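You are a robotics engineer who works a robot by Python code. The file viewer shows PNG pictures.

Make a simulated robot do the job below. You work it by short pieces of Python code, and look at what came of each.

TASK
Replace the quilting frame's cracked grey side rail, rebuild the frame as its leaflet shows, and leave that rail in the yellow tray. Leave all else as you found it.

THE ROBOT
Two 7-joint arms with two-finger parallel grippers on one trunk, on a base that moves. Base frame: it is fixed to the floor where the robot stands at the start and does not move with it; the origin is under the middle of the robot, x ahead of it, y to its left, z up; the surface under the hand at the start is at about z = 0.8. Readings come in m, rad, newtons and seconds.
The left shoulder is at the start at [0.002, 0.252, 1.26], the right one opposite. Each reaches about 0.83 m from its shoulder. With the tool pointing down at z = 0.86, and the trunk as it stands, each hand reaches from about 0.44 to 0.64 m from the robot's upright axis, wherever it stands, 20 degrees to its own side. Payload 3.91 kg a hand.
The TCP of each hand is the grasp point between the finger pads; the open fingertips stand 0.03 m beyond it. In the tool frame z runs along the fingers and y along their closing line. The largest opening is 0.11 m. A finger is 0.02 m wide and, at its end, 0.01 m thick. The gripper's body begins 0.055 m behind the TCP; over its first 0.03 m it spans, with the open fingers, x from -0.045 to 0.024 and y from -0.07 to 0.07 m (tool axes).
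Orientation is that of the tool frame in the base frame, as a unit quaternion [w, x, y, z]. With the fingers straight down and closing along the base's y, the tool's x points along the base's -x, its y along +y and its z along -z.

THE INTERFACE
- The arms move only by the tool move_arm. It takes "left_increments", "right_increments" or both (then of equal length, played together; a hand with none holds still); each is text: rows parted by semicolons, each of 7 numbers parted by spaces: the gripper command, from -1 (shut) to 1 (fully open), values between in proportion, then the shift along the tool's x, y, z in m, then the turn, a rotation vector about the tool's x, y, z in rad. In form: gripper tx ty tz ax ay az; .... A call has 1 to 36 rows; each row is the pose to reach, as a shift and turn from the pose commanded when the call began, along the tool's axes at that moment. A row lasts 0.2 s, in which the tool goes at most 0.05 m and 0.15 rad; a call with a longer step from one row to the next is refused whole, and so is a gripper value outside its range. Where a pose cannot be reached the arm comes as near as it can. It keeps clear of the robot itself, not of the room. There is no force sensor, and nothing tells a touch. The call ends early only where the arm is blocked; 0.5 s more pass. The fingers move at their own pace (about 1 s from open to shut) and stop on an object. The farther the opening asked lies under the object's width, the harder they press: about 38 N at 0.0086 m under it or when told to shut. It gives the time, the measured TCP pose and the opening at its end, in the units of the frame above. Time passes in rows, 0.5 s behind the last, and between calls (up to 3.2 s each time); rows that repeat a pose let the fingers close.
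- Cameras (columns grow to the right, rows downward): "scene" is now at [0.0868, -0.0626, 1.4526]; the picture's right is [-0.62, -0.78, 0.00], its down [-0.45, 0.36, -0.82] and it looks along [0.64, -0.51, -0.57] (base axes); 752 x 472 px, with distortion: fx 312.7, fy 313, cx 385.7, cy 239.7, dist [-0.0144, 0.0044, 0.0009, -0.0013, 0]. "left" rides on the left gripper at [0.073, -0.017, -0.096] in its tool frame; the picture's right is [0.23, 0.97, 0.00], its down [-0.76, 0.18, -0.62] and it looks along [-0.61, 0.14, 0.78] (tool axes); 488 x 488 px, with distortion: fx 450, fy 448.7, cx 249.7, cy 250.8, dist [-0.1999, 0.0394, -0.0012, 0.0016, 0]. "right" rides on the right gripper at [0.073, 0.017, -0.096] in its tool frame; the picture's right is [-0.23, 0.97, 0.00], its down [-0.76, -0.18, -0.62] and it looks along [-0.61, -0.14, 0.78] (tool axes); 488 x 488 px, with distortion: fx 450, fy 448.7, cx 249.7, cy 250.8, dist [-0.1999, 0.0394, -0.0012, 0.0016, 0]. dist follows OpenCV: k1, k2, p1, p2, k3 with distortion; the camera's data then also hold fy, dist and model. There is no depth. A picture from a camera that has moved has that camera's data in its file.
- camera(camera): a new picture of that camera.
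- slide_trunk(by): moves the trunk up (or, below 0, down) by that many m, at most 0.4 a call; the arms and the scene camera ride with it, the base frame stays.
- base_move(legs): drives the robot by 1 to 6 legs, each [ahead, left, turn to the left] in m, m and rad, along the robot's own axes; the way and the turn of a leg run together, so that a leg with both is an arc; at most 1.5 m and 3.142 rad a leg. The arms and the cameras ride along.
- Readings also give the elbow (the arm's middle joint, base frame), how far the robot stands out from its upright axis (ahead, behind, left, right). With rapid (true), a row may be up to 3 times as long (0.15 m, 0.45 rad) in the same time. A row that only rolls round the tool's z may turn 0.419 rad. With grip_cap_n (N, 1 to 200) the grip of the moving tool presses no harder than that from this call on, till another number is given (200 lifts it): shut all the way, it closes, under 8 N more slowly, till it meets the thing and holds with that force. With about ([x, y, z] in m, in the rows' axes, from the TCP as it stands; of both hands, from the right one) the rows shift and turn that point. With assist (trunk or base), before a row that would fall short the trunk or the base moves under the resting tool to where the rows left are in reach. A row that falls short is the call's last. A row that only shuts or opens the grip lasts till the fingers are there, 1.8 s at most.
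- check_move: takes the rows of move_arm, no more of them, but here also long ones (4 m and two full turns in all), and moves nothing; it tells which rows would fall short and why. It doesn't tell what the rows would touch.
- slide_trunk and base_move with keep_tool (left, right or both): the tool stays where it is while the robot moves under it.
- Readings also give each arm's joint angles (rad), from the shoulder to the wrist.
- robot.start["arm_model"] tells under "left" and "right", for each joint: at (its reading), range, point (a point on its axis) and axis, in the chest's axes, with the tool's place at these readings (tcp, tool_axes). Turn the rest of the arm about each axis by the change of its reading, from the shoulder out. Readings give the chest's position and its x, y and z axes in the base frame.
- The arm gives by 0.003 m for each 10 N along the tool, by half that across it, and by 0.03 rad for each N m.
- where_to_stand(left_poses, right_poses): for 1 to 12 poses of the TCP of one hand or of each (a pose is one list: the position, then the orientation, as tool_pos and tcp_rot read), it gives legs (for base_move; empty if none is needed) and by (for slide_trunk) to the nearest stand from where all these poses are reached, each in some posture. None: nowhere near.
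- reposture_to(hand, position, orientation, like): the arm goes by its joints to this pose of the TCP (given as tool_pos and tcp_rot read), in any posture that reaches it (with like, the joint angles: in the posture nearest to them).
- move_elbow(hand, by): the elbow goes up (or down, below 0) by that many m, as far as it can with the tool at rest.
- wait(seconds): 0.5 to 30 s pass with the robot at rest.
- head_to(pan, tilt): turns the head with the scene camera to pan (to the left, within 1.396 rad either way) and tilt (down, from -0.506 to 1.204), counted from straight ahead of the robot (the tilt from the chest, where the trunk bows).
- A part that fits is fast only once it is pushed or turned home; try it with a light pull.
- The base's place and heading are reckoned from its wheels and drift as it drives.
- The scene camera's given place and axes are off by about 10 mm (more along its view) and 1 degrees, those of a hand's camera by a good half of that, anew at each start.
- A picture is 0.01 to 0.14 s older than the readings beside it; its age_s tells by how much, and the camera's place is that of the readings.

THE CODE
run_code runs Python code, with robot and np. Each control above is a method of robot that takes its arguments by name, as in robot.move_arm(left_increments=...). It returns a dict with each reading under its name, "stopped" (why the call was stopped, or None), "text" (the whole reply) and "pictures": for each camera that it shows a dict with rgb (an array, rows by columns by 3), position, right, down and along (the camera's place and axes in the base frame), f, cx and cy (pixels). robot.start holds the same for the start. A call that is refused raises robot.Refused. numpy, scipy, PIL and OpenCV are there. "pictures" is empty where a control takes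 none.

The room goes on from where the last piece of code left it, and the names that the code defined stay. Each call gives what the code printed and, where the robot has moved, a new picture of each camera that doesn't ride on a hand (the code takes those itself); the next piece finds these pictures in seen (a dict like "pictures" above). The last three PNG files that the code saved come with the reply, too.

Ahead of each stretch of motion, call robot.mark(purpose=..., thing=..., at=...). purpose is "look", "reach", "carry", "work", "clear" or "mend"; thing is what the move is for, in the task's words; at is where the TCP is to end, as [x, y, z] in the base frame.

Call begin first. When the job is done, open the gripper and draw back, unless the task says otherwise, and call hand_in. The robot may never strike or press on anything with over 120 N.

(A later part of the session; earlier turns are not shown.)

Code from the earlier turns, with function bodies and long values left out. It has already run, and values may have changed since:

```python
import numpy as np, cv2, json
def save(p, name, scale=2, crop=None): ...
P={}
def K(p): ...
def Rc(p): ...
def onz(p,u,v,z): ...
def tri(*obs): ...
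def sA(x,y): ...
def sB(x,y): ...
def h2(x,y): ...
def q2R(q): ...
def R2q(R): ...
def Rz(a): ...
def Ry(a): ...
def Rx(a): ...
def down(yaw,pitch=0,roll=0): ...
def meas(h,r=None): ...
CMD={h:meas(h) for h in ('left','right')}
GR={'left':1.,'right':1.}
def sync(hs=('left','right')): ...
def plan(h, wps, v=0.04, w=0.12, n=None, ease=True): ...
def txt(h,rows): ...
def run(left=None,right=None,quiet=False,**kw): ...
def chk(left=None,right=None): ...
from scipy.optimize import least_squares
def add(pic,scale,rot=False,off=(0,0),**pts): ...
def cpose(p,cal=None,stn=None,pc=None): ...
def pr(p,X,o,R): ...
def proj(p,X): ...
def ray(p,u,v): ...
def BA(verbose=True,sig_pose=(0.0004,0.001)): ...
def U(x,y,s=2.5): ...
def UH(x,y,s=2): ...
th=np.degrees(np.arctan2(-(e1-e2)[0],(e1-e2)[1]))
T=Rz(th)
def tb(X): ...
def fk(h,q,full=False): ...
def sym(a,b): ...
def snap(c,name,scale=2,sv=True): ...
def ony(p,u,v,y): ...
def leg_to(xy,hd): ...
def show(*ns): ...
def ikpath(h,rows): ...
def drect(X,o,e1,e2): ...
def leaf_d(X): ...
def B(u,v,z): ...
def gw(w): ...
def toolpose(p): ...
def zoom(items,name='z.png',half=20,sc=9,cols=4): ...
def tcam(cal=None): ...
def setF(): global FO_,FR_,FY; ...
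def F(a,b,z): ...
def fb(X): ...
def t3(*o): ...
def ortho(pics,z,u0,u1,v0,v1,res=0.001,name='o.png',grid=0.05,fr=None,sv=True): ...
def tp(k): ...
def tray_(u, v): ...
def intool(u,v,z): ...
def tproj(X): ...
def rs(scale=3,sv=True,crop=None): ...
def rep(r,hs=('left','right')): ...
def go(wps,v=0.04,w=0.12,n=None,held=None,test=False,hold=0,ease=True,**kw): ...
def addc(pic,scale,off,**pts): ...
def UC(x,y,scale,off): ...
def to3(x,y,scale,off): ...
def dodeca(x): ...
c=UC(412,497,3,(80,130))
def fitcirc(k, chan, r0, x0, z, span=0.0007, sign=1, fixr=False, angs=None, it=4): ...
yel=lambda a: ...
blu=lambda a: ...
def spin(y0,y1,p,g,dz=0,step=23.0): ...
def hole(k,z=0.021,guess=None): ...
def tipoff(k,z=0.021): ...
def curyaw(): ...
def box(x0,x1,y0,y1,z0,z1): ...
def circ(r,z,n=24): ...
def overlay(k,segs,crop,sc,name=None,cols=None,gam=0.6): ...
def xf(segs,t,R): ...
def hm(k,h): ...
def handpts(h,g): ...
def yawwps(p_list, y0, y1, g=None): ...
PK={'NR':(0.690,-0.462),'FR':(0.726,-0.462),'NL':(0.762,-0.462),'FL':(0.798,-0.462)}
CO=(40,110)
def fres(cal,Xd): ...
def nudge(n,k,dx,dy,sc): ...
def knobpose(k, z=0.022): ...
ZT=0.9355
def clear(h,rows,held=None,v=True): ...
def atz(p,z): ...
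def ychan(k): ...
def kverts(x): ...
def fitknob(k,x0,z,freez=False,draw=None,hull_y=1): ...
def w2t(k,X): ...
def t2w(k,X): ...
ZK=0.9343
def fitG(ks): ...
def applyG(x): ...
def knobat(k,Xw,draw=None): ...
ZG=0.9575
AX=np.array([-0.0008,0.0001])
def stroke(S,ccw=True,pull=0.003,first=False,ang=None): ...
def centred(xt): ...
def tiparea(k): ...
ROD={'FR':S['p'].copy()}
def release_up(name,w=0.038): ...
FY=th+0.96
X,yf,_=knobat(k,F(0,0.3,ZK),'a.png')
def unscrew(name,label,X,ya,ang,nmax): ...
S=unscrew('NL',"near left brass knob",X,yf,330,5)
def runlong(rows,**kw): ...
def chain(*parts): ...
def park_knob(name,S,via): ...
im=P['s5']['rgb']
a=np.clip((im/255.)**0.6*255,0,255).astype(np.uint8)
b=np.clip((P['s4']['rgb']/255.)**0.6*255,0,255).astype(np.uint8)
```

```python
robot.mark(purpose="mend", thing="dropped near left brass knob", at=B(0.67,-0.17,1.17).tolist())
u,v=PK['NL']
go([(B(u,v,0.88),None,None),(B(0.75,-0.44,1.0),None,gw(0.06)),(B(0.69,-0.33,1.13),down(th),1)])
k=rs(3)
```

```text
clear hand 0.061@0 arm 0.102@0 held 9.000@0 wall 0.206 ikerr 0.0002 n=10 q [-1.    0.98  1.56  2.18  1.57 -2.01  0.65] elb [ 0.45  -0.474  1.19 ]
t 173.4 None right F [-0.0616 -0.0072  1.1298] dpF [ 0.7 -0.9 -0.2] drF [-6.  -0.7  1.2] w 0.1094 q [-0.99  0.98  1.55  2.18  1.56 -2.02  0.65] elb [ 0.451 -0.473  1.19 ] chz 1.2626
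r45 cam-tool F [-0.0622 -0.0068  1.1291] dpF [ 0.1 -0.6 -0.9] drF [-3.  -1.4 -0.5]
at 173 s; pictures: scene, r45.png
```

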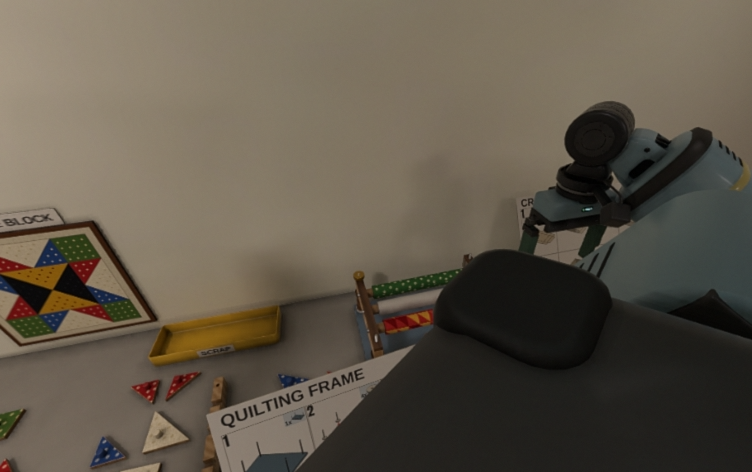

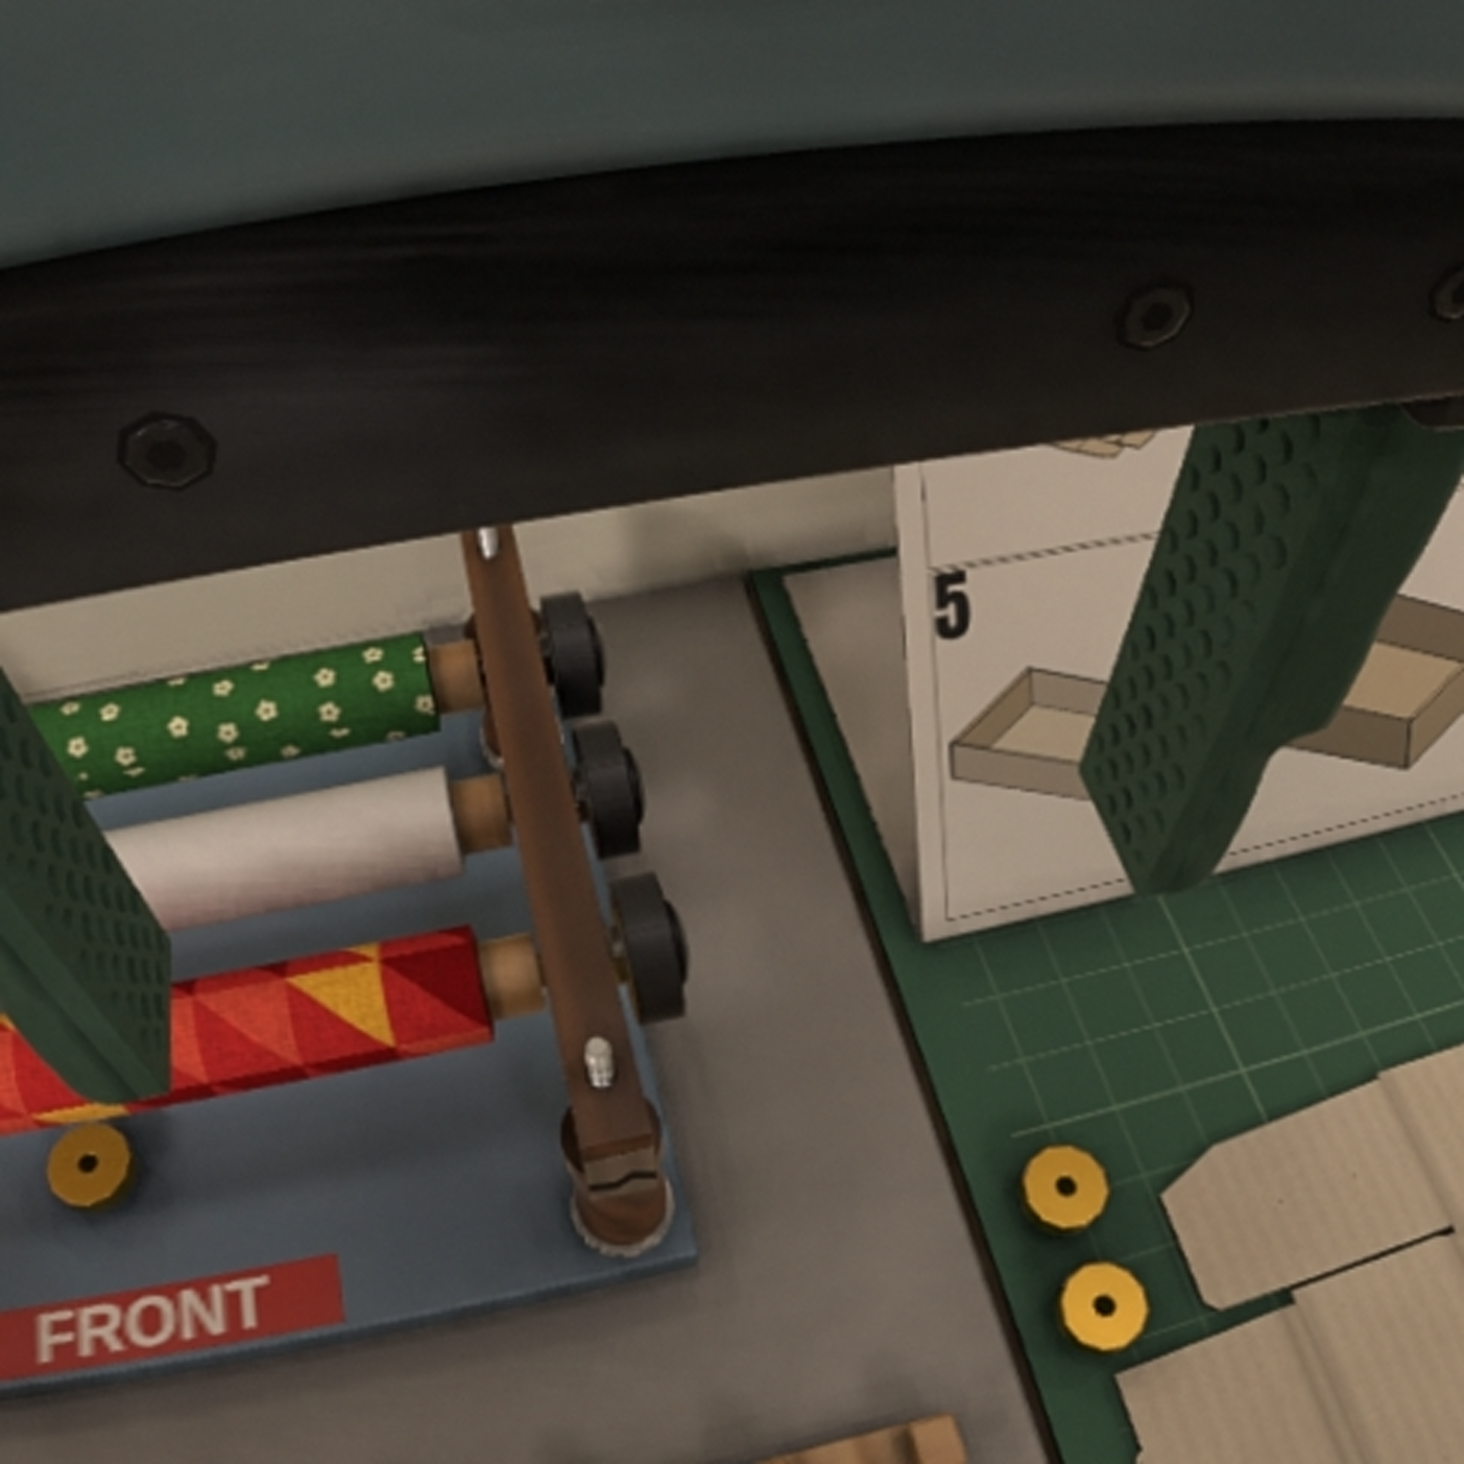

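```python
print('dropped nut',tb(onz('r45',*UH(88,1163,3),0.83)))
ZG=0.954
pFL=F(0.1885,0.2993,ZK)
robot.mark(purpose="reach", thing="far left brass knob", at=atz(pFL,ZG).tolist())
wps=yawwps([B(0.80,-0.25,1.11),atz(pFL,1.04),atz(pFL,1.0)],th,th-95);wps=[(p,R,gw(0.11+(0.042-0.11)*(i+1)/len(wps))) for i,(p,R,g) in enumerate(wps)]
rows=go(wps,w=0.14,test=True)
```

```text
dropped nut [ 0.793  -0.1583  0.83  ]
clear hand 0.087@0 arm 0.150@9 held 9.000@0 wall 0.023 ikerr 0.0003 n=13 q [-1.15  2.29  0.79  1.21  1.98 -1.14  2.47] elb [ 0.721 -0.208  1.308]
every row is in reach
at 173 s; pictures: scene
```

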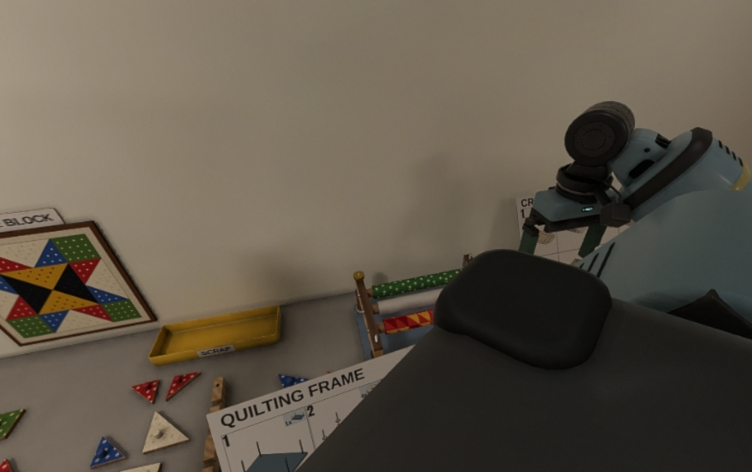

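```python
go(wps,w=0.14)
k=rs(3,crop=(40,110,440,488));X,yf,_=knobat(k,pFL);print(fb(X),yf-th)
for yy in (-115,-110,-105,135,140,145):
    S_=handpts('right',gw(0.036));XX=atz(X,0.958)+S_[:,:3]@down(th+yy).T;print(yy,round((1.02-(XX@T)[:,0]-S_[:,3]).min(),3),end=' | ')
```

```text
clear hand 0.087@0 arm 0.150@9 held 9.000@0 wall 0.023 ikerr 0.0003 n=13 q [-1.15  2.29  0.79  1.21  1.98 -1.14  2.47] elb [ 0.721 -0.208  1.308]
t 176.3 None right F [0.1876 0.2981 1.0012] dpF [-0.9 -1.2  1.2] drF [ 5.6  0.4 -2.2] w 0.042 q [-1.13  2.31  0.72  1.21  2.04 -1.11  2.45] elb [ 0.718 -0.205  1.318] chz 1.2623
r46 cam-tool F [0.1882 0.2991 1.0006] dpF [-0.3 -0.2  0.6] drF [4.4 1.2 0.3]
r46 sil [0.6 0.6] hole [1.1 0.6 3.7] z 0.0663 dphi 7.9 e 0.26 0.125 tb [ 0.9359 -0.0191  0.9343]
[0.1888 0.3004 0.9343] -102.868572911239
-115 0.011 | -110 0.017 | -105 0.022 | 135 0.018 | 140 0.012 | 145 0.007 |
at 176 s; pictures: scene, r46.png
```

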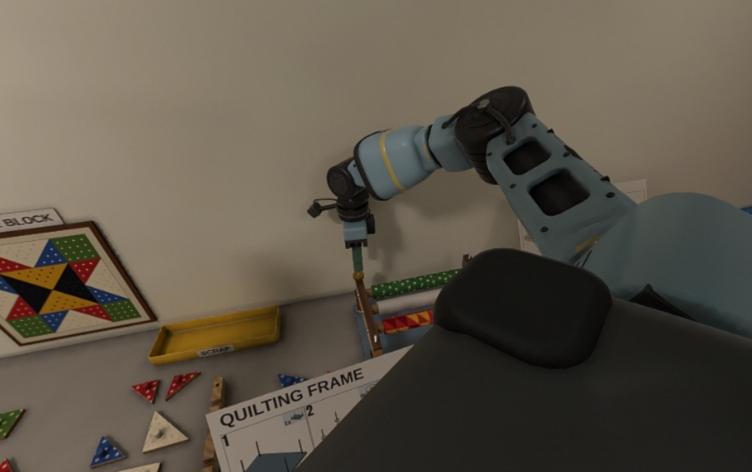

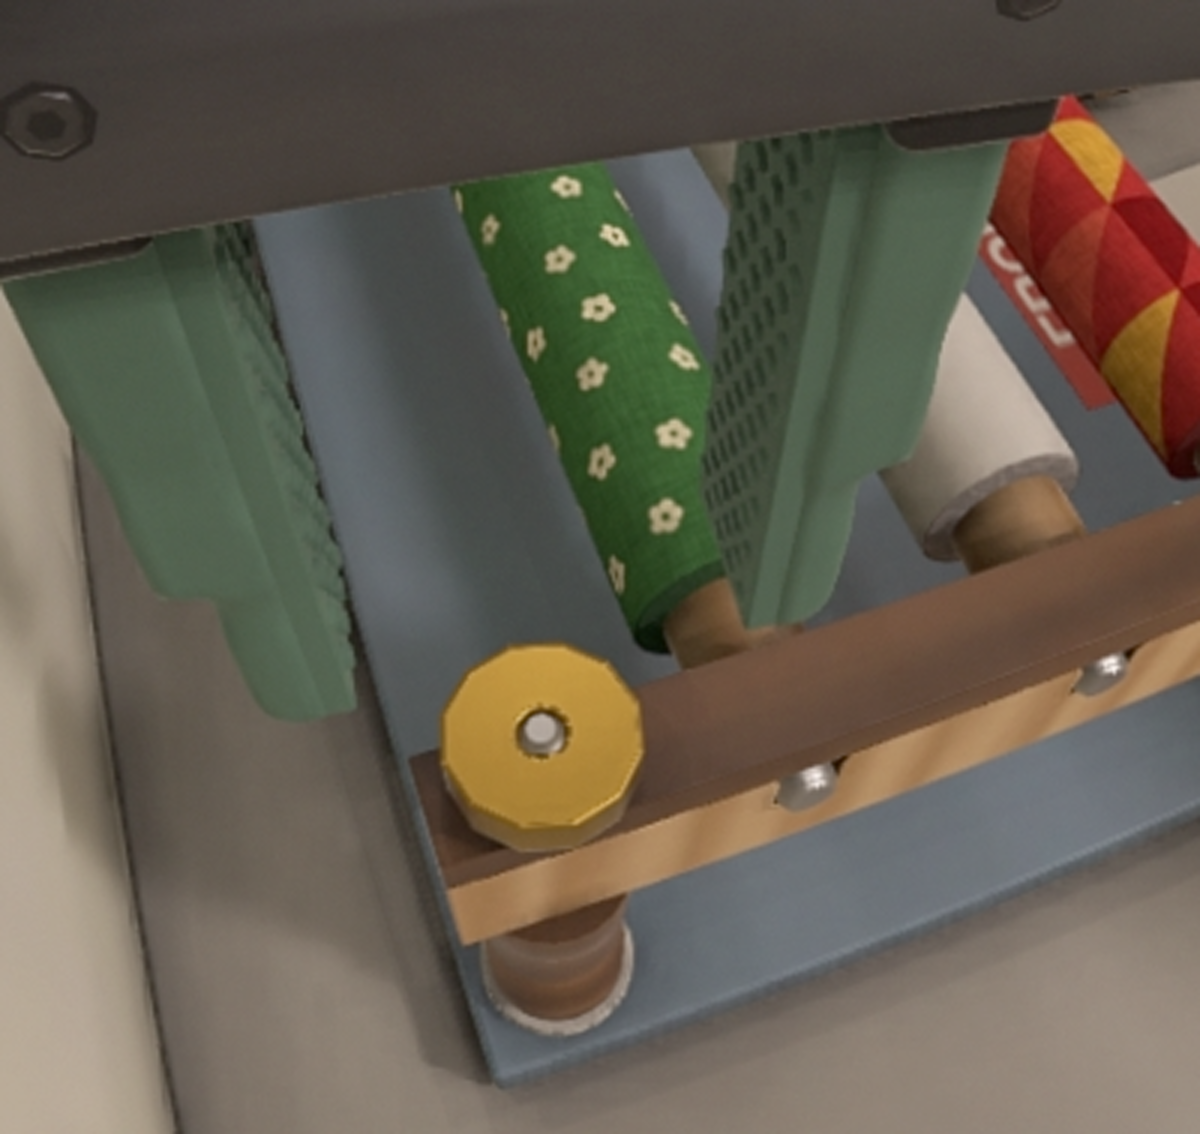

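```python
def unscrew(name,label,X,ya,ang,nmax):
    go([(atz(X,ZG),down(ya),gw(0.038))],v=0.015)
    k=rs(sv=False);X2,yf2,xt=knobat(k,atz(X,ZK));assert np.abs(xt[:2]-AX).max()<0.003
    S=dict(p=centred(xt),y=ya,ya=ya,ang=ang,turn=0);ks=[k]
    cc=clear('right',spin(ya,ya+ang,S['p'],gw(0.036),step=12));assert cc[:,:4].min()>0.004
    robot.mark(purpose="work", thing=label, at=S['p'].tolist())
    for i in range(nmax):
        last=S['turn']+ang>3.45*360
        k,d,dr,r=stroke(S,first=(i==0),pull=0.003 if last else 0.0);ks.append(k)
        if (last and d[2]>1.9) or r['stopped'] or np.abs(d[:2]).max()>2.5: break
    zoom([(kk,c) for kk in ks],half=55,sc=4,cols=4);ROD[name]=S['p'].copy()
    return S
S=unscrew('FL',"far left brass knob",X,yf,240,6)
```

```text
clear hand 0.260@1 arm 0.153@1 held 9.000@0 wall 0.022 ikerr 0.0031 n=5 q [-1.15  2.43  0.5   1.15  2.25 -0.93  2.5 ] elb [ 0.724 -0.169  1.312]
t 177.9 None right F [0.1883 0.3014 0.9555] dpF [-0.5  0.9  1.5] drF [-0.   2.8  0.3] w 0.0382 q [-1.18  2.4   0.58  1.15  2.17 -0.97  2.53] elb [ 0.724 -0.181  1.308] chz 1.2621
r47 cam-tool F [0.1888 0.3001 0.9557] dpF [-0.  -0.4  1.7] drF [-0.1  1.3 -0. ]
r47 sil [-1.4 -0.3] hole [-1.  -0.6  3.8] z 0.0214 dphi 0.6 e 0.24 0.160 tb [ 0.9352 -0.0203  0.9343]
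clear hand 0.217@10 arm 0.153@0 held 9.000@0 wall 0.016 ikerr 0.0040 n=21 q [-1.15  2.43  0.51  1.16  2.24 -0.94 -1.68] elb [ 0.725 -0.171  1.312]
r48 t 181.4 turns 0.67 off from no-load [0.  0.6 0.7] dyaw 1.2 w 0.0258 j7 -1.642 elb [ 0.728 -0.183  1.303] None
r49 t 188.1 turns 1.33 off from no-load [-0.4  0.7  0.6] dyaw 4.0 w 0.0251 j7 -1.651 elb [ 0.726 -0.179  1.306] None
r50 t 194.6 turns 2.00 off from no-load [-1.2 -0.1  0.8] dyaw -0.1 w 0.0268 j7 -1.648 elb [ 0.725 -0.177  1.306] None
r51 t 201.3 turns 2.67 off from no-load [-1.1  1.6  0.6] dyaw 3.2 w 0.0264 j7 -1.646 elb [ 0.725 -0.185  1.304] None
r52 t 207.9 turns 3.33 off from no-load [-1.6  1.9  0.1] dyaw 3.0 w 0.0249 j7 -1.646 elb [ 0.724 -0.184  1.302] None
r53 t 214.6 turns 4.00 off from no-load [-1.1 -0.   4.4] dyaw -1.5 w 0.0266 j7 -1.635 elb [ 0.724 -0.183  1.304] None
at 215 s; pictures: scene, z.png
```

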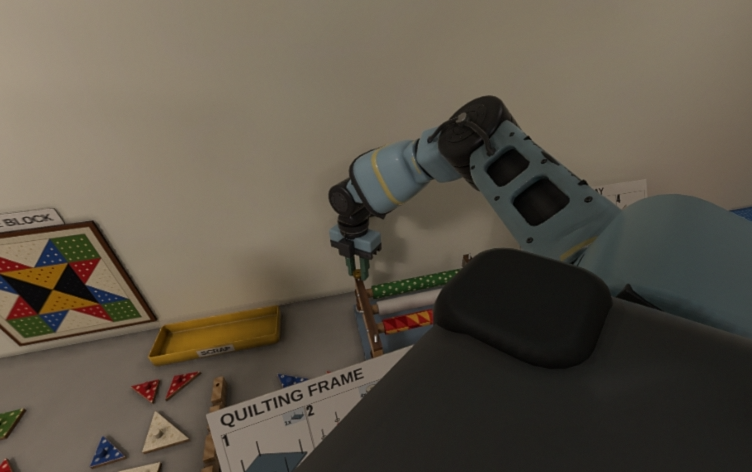

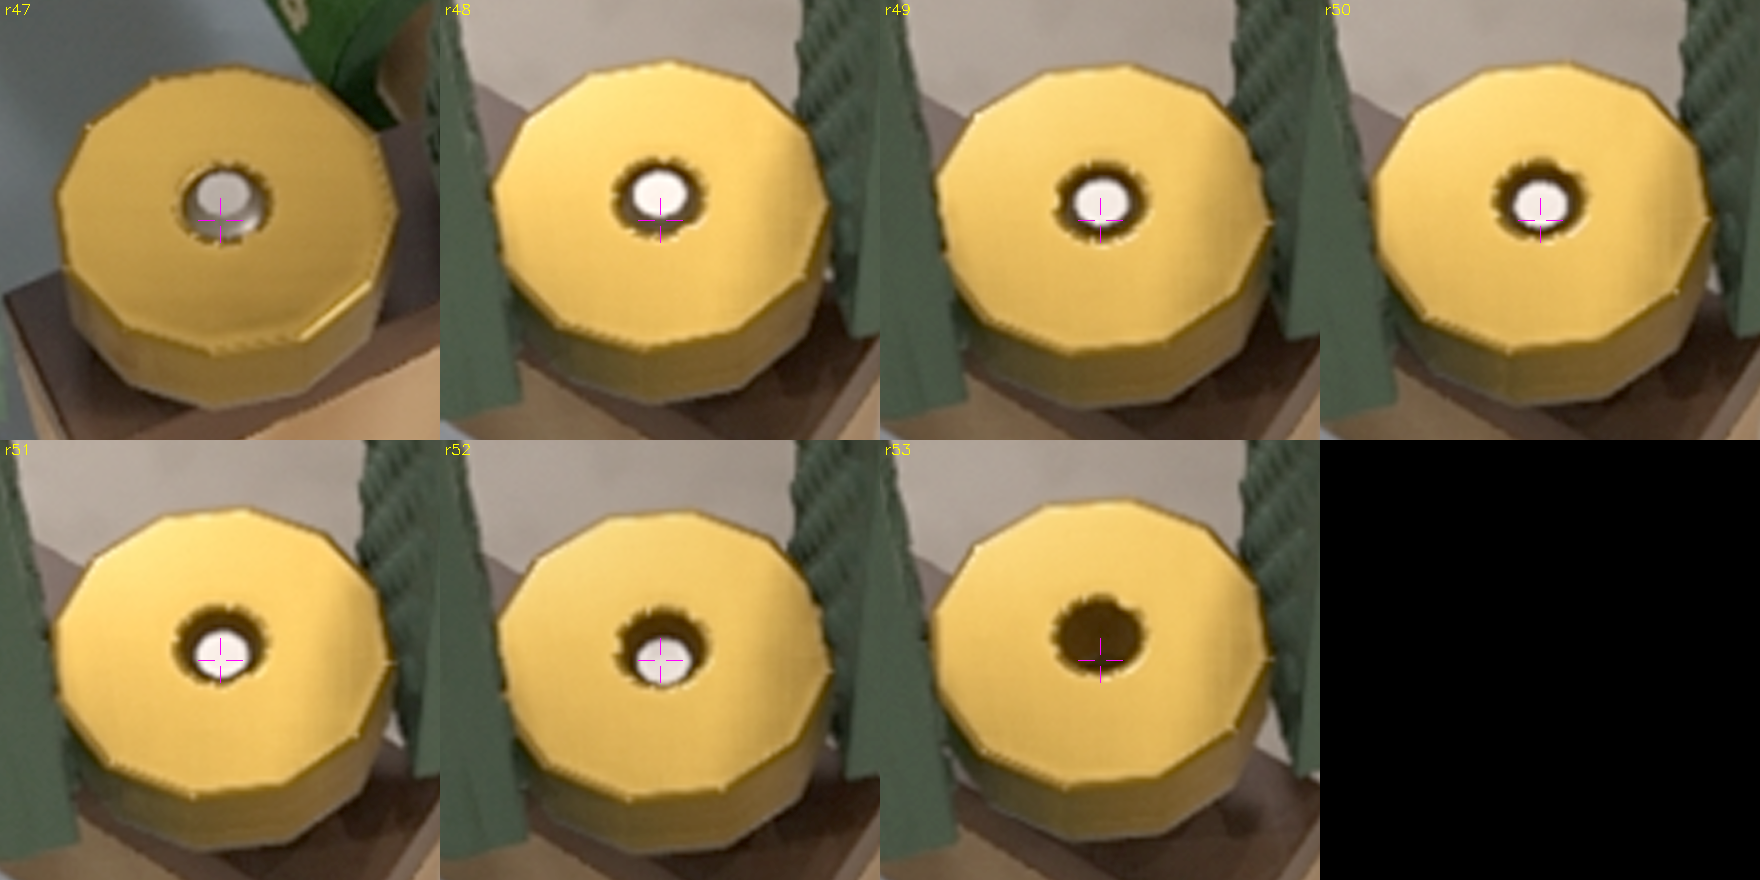

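```python
PK['FL'],PK['NL']=(0.762,-0.462),(0.798,-0.462)
u,v=PK['FL'];robot.mark(purpose="carry", thing="far left brass knob", at=B(u,v,0.834).tolist())
p=CMD['right'][0]
go([(p+[0,0,0.024],None,None)],n=5)
k=rs(sv=False)
zoom([(kk,c) for kk in ('r53',k)],half=75,sc=4,cols=2)
```

```text
clear hand 0.264@3 arm 0.153@0 held 9.000@0 wall 0.016 ikerr 0.0017 n=5 q [-1.1   2.38  0.57  1.19  2.17 -1.02 -1.64] elb [ 0.721 -0.185  1.322]
t 215.9 None right F [0.1865 0.3002 0.9861] dpF [-1.6 -0.3  1.1] drF [2.9 3.4 0.2] w 0.0266 q [-1.12  2.36  0.62  1.2   2.12 -1.04 -1.62] elb [ 0.722 -0.192  1.32 ] chz 1.263
r54 cam-tool F [0.1876 0.3003 0.9853] dpF [-0.5 -0.2  0.3] drF [ 1.8  2.8 -0.6]
at 216 s; pictures: scene, z.png
```

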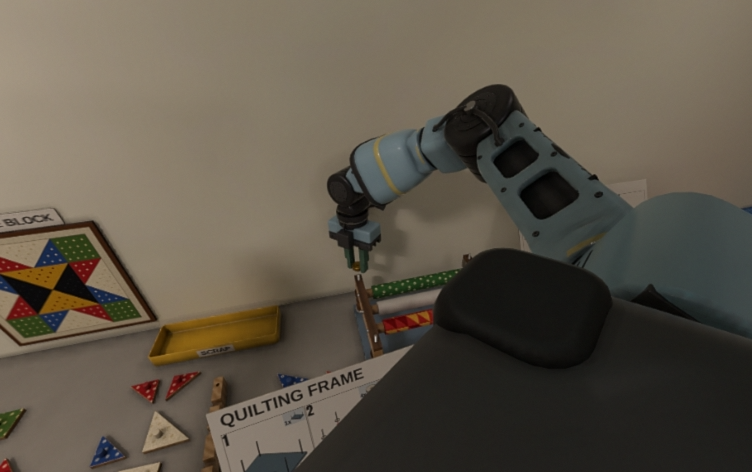

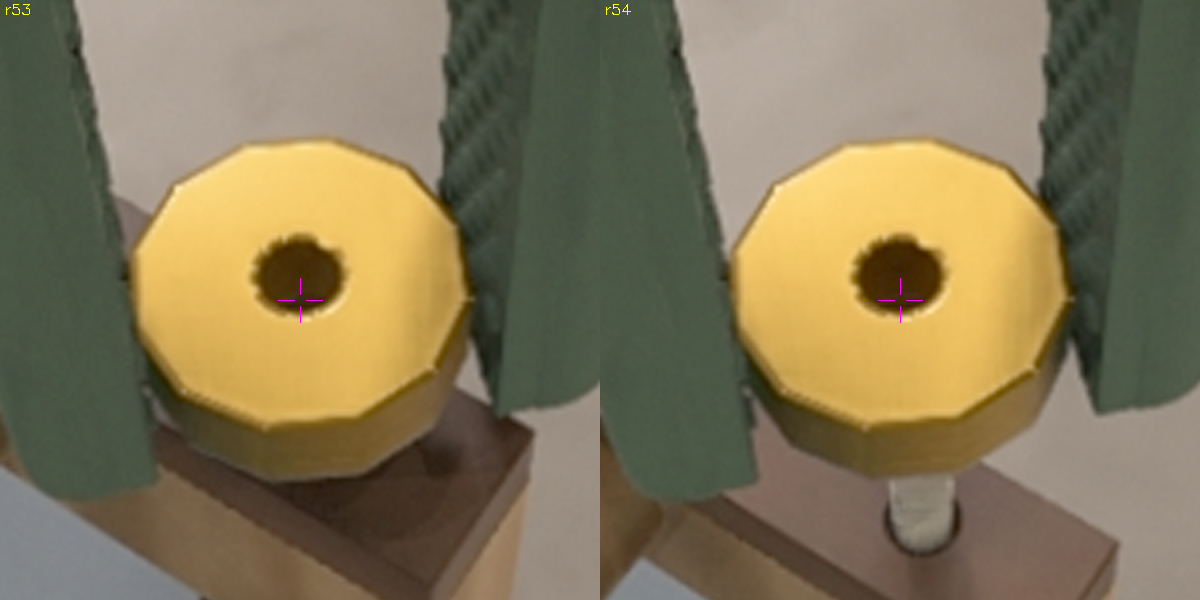

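```python
rows=chain(lambda:plan('right',yawwps([B(0.86,-0.12,1.0),B(0.78,-0.38,1.0),B(u,v,0.95),B(u,v,0.856)],S['y'],th),w=0.146),[(B(u,v,z),down(th),-1) for z in(0.846,0.839,0.835,0.8328)])
cc=clear('right',rows);assert cc[:,:4].min()>0.004
runlong(rows);k=rs(2,crop=(80,130,380,488))
```

```text
clear hand 0.054@21 arm 0.091@21 held 9.000@0 wall 0.033 ikerr 0.0002 n=22 q [ 0.24  1.71 -1.29  1.36  2.27 -0.53 -0.11] elb [ 0.593 -0.421  1.278]
t 220.6 None right F [ 0.0083 -0.1396  0.8325] dpF [ 0.9 -0.1 -0.3] drF [ 0.5 -4.   1.2] w 0.0266 q [ 0.2   1.71 -1.27  1.36  2.3  -0.52 -0.13] elb [ 0.596 -0.419  1.281] chz 1.2603
r55 cam-tool F [ 0.0073 -0.1395  0.8325] dpF [-0.1 -0.  -0.3] drF [ 2.5 -1.5  2. ]
at 221 s; pictures: scene, r55.png
```

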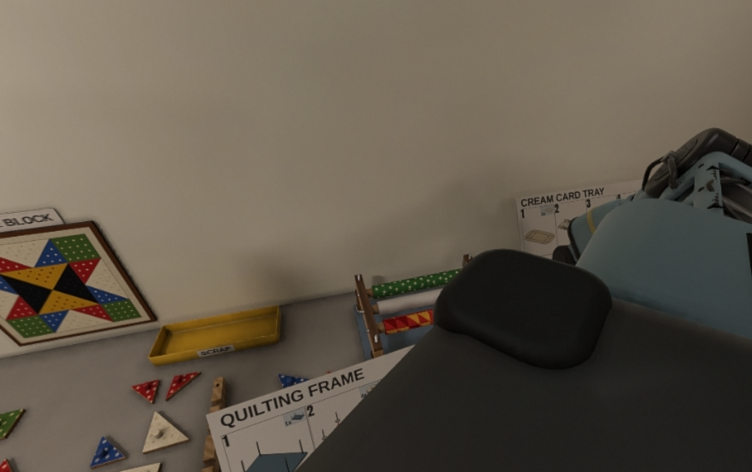

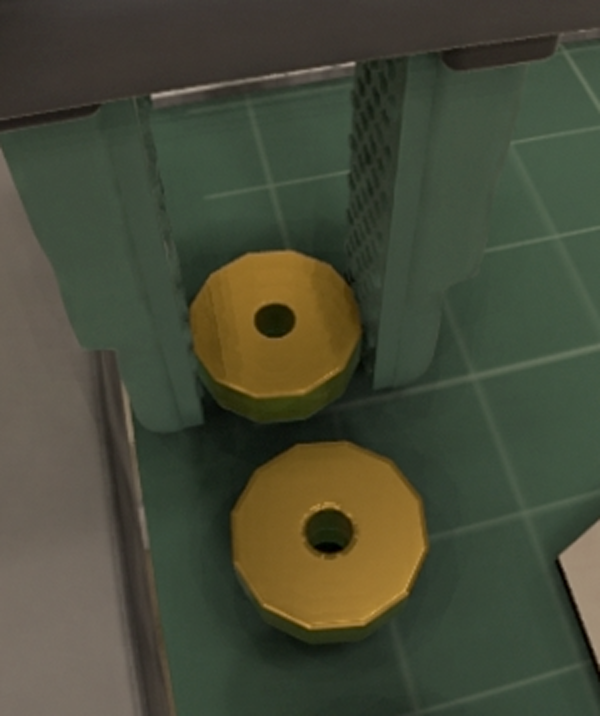

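```python
robot.mark(purpose="clear", thing="far left brass knob", at=B(u,v,0.90).tolist())
release_up('FL')
def vert(k,X,uv):
    o,d=ray(k,*uv);s=((X[:2]-o[:2])@d[:2])/(d[:2]@d[:2]);return (o+s*d)[2]
ZC=0.9193
for k_,off,sc,top,b1,b2 in [('r29',(80,130),3,(306,681),(314,712),(335,795)),('r7',(80,130),4,(533,950),(541,994),(551,1100)),('r7',(80,130),4,(727,873),(725,922),(714,1032)),('r32',CO,3,(631,760),(631,791),(631,866)),('r11',CO,3,(514,778),(517,810),(528,887)),('r46',CO,3,(440,866),(447,888),(463,945))]:
    X=onz(k_,*UC(*top,sc,off),ZC);print(k_,fb(X),vert(k_,X,UC(*b1,sc,off)).round(4),vert(k_,X,UC(*b2,sc,off)).round(4))
for n in ROD: print(n,fb(ROD[n]))
print(fb(onz('r45',*UH(599,1047,3),ZT)))
```

```text
r56 cam-tool F [ 0.0074 -0.1396  0.8325] dpF [-0.1 -0.1 -0.3] drF [ 2.3 -1.7  2. ]
r29 [0.2077 0.0092 0.9193] 0.9102 0.8807
r7 [0.005  0.007  0.9193] 0.9091 0.8788
r7 [ 0.0065 -0.0107  0.9193] 0.9089 0.88
r32 [ 0.2069 -0.0073  0.9193] 0.9097 0.8816
r11 [ 0.0074 -0.01    0.9193] 0.909 0.878
r46 [0.207  0.3089 0.9193] 0.909 0.8774
FR [0.19   0.0008 0.9615]
NL [-0.0017  0.2991  0.9612]
FL [0.1881 0.3005 0.958 ]
[ 0.0002 -0.0017  0.9355]
at 221 s; pictures: scene
```

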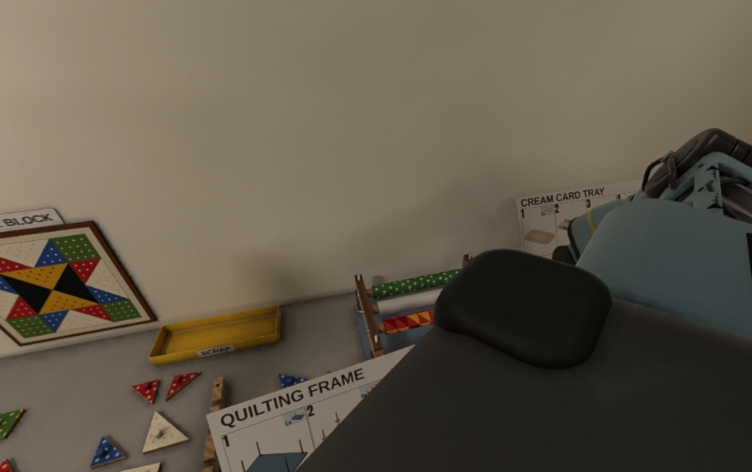

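```python
FO_=F(0,-0.0007,0);FY+=0.4;FR_=Rz(FY)
robot.mark(purpose="reach", thing="right cap strip", at=F(0.013,0,0.941).tolist())
go([(B(u,v,0.87),None,None),(B(0.762,-0.44,0.985),None,None),(F(0.013,-0.02,1.0),down(FY),gw(0.03)),(F(0.013,0,0.985),None,None)])
k=rs(3)
```

```text
clear hand 0.060@0 arm 0.101@0 held 9.000@0 wall 0.202 ikerr 0.0000 n=8 q [-0.03  2.2  -0.87  1.92  2.22 -0.53  0.3 ] elb [ 0.596 -0.355  1.431]
t 223.3 None right F [ 0.0126 -0.0002  0.9859] dpF [-0.4 -0.2  0.9] drF [ 3.7  2.5 -0.5] w 0.0298 q [-0.06  2.21 -0.87  1.92  2.27 -0.51  0.26] elb [ 0.6   -0.349  1.437] chz 1.2628
r57 cam-tool F [0.0124 0.0001 0.9858] dpF [-0.6  0.1  0.8] drF [ 3.9  3.1 -1.7]
at 223 s; pictures: scene, r57.png
```

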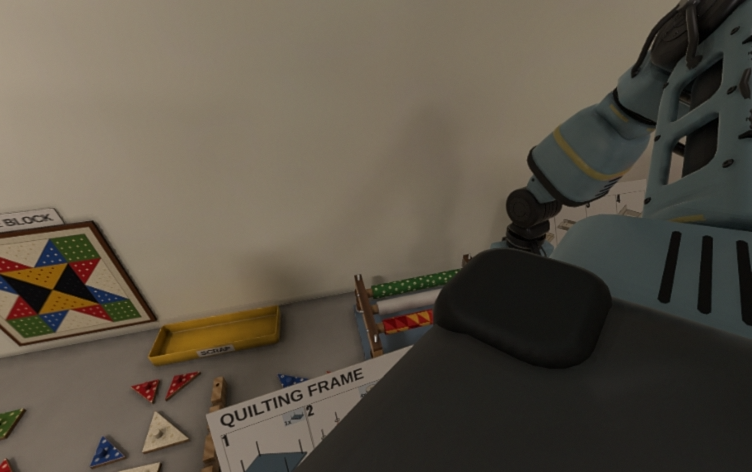

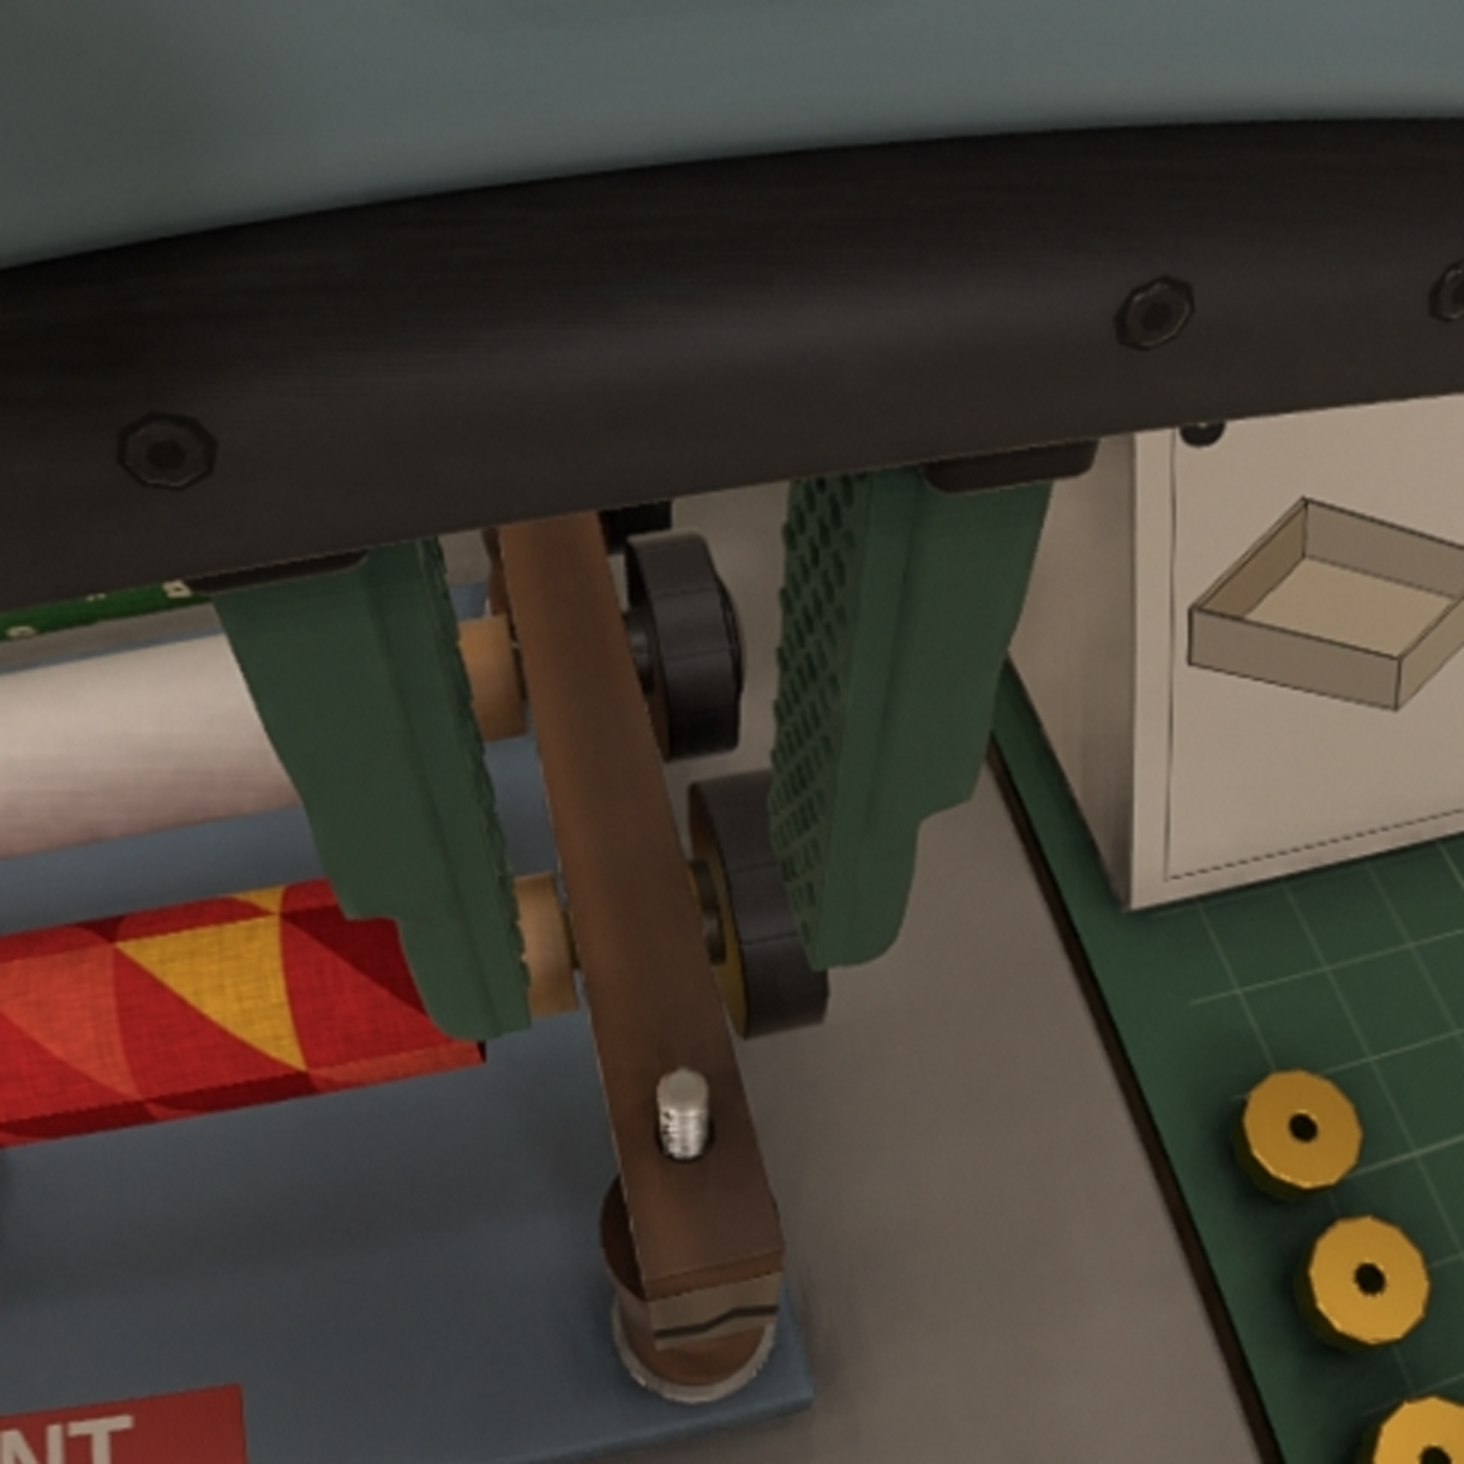

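```python
print('rod',fb(onz(k,*UH(683,1086,3),ZT)))
for xy in[(643,1281),(783,1247),(500,525),(597,513)]: print(fb(onz(k,*UH(*xy,3),ZC)))
# wheel: tangent rays of the red roller's wheel in the a-z plane
def tang(k,uvs,zc=None):
    A=[];b=[]
    for (uv,sg) in uvs:
        o,d=ray(k,*uv);o=fb(o);d=FR_.T@d;n=np.array([d[2],-d[0]]);n/=np.linalg.norm(n);A.append([n[0],n[1],sg]);b.append(n@o[[0,2]])
    return np.array(A),np.array(b)
A,b=tang(k,[(UH(730,775,3),-1),(UH(785,1030,3),1)]);print(np.linalg.solve(A[:,[0,2]],b-A[:,1]*0.904))
A,b=tang(k,[(UH(535,875,3),-1),(UH(550,1015,3),1)]);print('core',np.linalg.solve(A[:,[0,2]],b-A[:,1]*0.904))
A,b=tang(k,[(UH(200,900,3),-1),(UH(230,1105,3),1)]);print('cloth',np.linalg.solve(A[:,[0,2]],b-A[:,1]*0.904))
ortho([k],ZC,-0.04,0.12,-0.05,0.05,0.0002,'a.png',0.01,fr=True);
```

```text
rod [0.0007 0.     0.9355]
[-0.0174  0.0094  0.9193]
[-0.0171 -0.0087  0.9193]
[0.1205 0.0087 0.9193]
[ 0.1195 -0.0092  0.9193]
[0.0415 0.0207]
core [0.0415 0.0109]
cloth [0.0421 0.0161]
at 223 s; pictures: a.png
```

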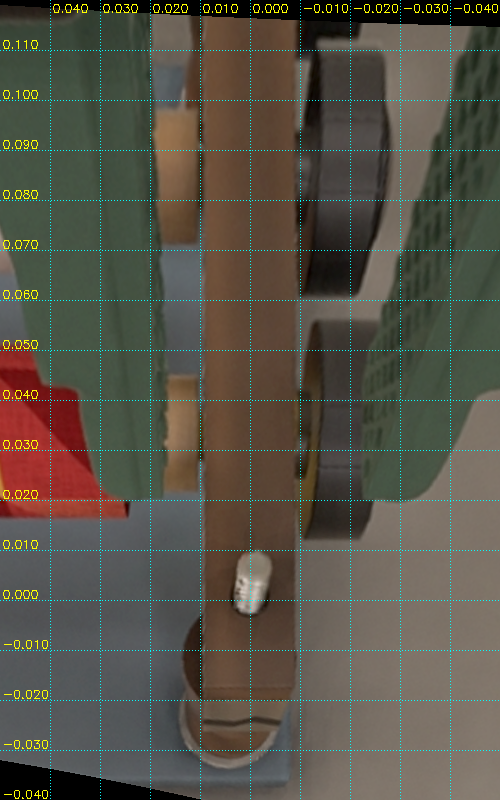

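```python
pc=F(0.008,0.0002,0.9405)
go([(pc+[0,0,0.02],None,None),(pc,None,None)],v=0.012)
k0=rs(sv=False)
run(right=[(pc,down(FY),-1)]);k1=rs(3,crop=(80,130,380,440))
robot.mark(purpose="carry", thing="right cap strip", at=B(0.703,-0.41,0.832).tolist())
go([(pc+[0,0,0.005],None,None)],n=2);k2=rs(3,crop=(80,130,380,440))
```

```text
clear hand 0.088@2 arm 0.115@4 held 9.000@0 wall 0.204 ikerr 0.0001 n=5 q [-0.2   2.13 -0.81  1.88  2.2  -0.41  0.33] elb [ 0.621 -0.348  1.405]
t 224.7 None right F [0.0079 0.0001 0.9413] dpF [-0.1 -0.1  0.8] drF [ 6.   0.8 -0.5] w 0.0298 q [-0.18  2.13 -0.82  1.88  2.19 -0.42  0.33] elb [ 0.62  -0.35   1.404] chz 1.2628
r58 cam-tool F [ 0.0084 -0.0009  0.94  ] dpF [ 0.4 -1.1 -0.5] drF [ 5.1  1.8 -1.3]
t 225.2 None right F [0.008  0.0002 0.9412] dpF [-0.   0.   0.7] drF [ 6.   0.8 -0.5] w 0.0176 q [-0.18  2.13 -0.82  1.89  2.19 -0.42  0.34] elb [ 0.621 -0.354  1.405] chz 1.2628
r59 cam-tool F [ 0.0085 -0.0007  0.9399] dpF [ 0.5 -0.9 -0.6] drF [ 4.8  2.  -1.4]
clear hand 0.089@1 arm 0.116@0 held 9.000@0 wall 0.208 ikerr 0.0000 n=2 q [-0.18  2.14 -0.82  1.89  2.19 -0.43  0.33] elb [ 0.618 -0.35   1.408]
t 226.0 None right F [ 0.0092 -0.0005  0.9451] dpF [ 1.2 -0.7 -0.4] drF [1.  8.2 1.5] w 0.0176 q [-0.17  2.13 -0.82  1.89  2.19 -0.44  0.33] elb [ 0.618 -0.351  1.407] chz 1.2628
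r60 cam-tool F [0.0083 0.     0.9447] dpF [ 0.3 -0.2 -0.8] drF [3.  5.7 0.1]
at 226 s; pictures: scene, r59.png, r60.png
```

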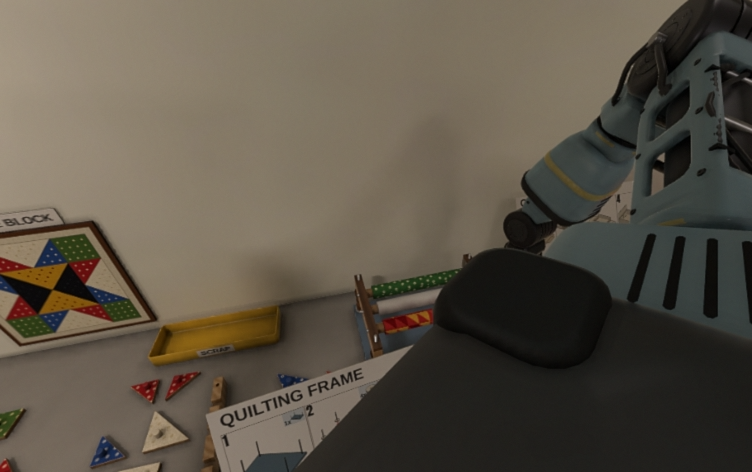

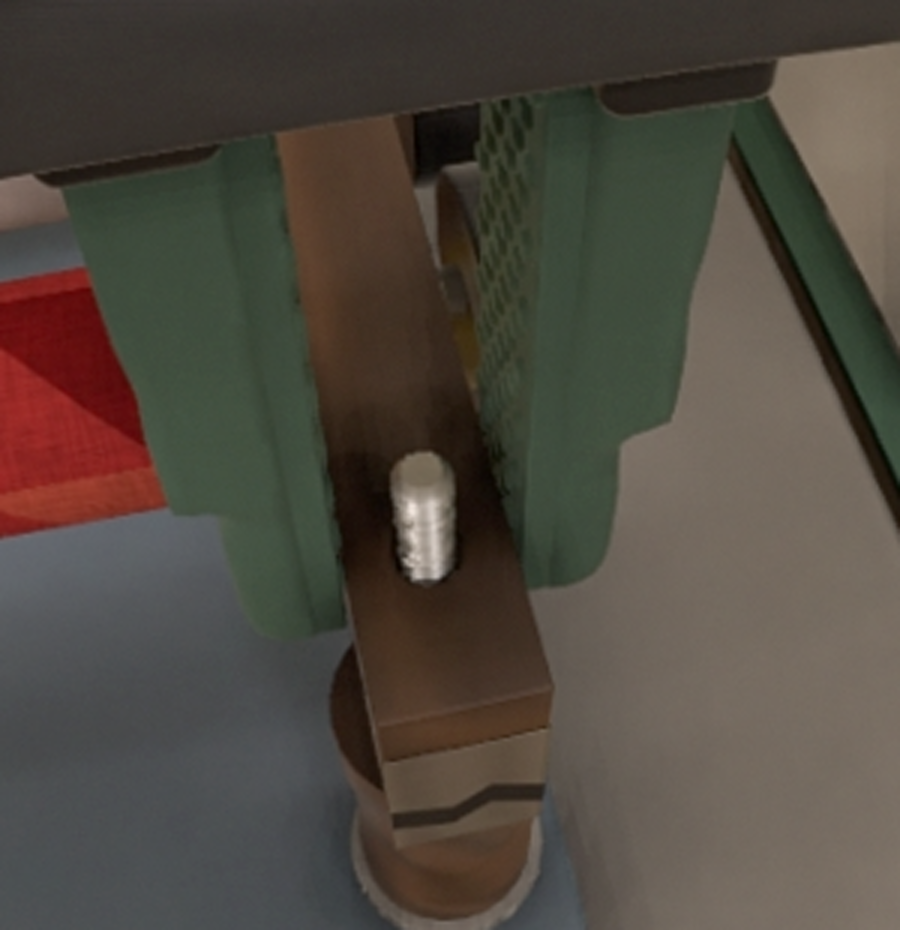

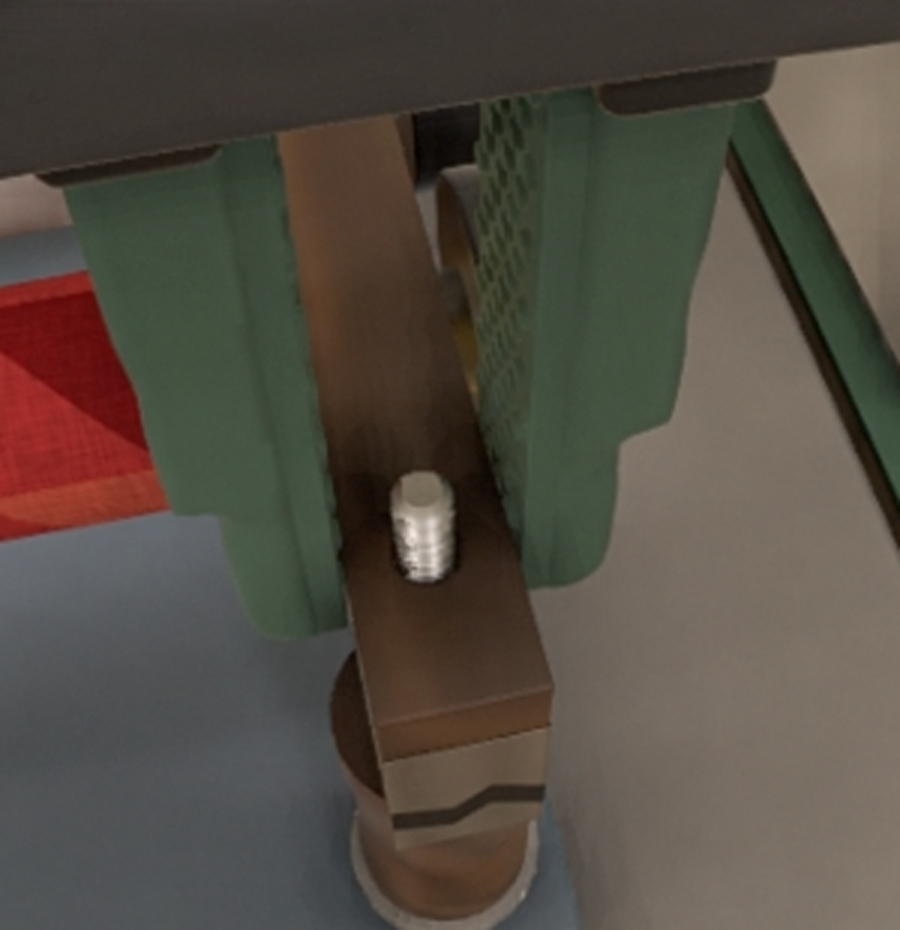

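```python
robot.mark(purpose="mend", thing="right cap strip", at=(pc+[0,0,0.002]).tolist())
go([(pc,None,None)],n=2)
O=(80,130)
# cap near face corners in the tool frame, with the known width 0.018
def solve_face(uvL,uvR):
    def f(x): return (tproj([[x[0],x[1]+0.009,x[2]],[x[0],x[1]-0.009,x[2]]])-np.array([uvL,uvR])).ravel()
    s=least_squares(f,[0.026,0,0.021],x_scale=1e-3);return s.x,s.fun.round(2)
print('top',solve_face(UC(378,724,3,O),UC(553,686,3,O)),'bottom',solve_face(UC(384,763,3,O),UC(549,728,3,O)),'rail bottom',solve_face(UC(396,848,3,O),UC(540,815,3,O)))
t,R=tp('r59')
overlay('r59',[xf(box(0.0255,-0.06,-0.009,0.009,0.0212,0.0312),t,R),xf(box(-0.01,0.01,0.009,0.019,0.0,0.03),t,R),xf(box(-0.01,0.01,-0.009,-0.019,0.0,0.03),t,R)],(130,230,310,420),7,'a.png');
```

```text
clear hand 0.089@0 arm 0.115@1 held 9.000@0 wall 0.208 ikerr 0.0001 n=2 q [-0.19  2.13 -0.81  1.88  2.18 -0.42  0.34] elb [ 0.62  -0.35   1.404]
t 226.7 None right F [0.0069 0.     0.9413] dpF [-1.1 -0.2  0.8] drF [ 2.5 -3.7 -0.5] w 0.0176 q [-0.19  2.13 -0.82  1.89  2.18 -0.41  0.34] elb [ 0.62  -0.354  1.404] chz 1.2629
top (array([ 0.0241, -0.0004,  0.0238]), array([ 0.03,  0.13, -0.03, -0.13])) bottom (array([ 0.0246, -0.0004,  0.034 ]), array([-0.02, -0.09,  0.02,  0.09])) rail bottom (array([ 0.0261, -0.0001,  0.0592]), array([ 0.04,  0.19, -0.04, -0.19]))
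at 227 s; pictures: scene, a.png
```

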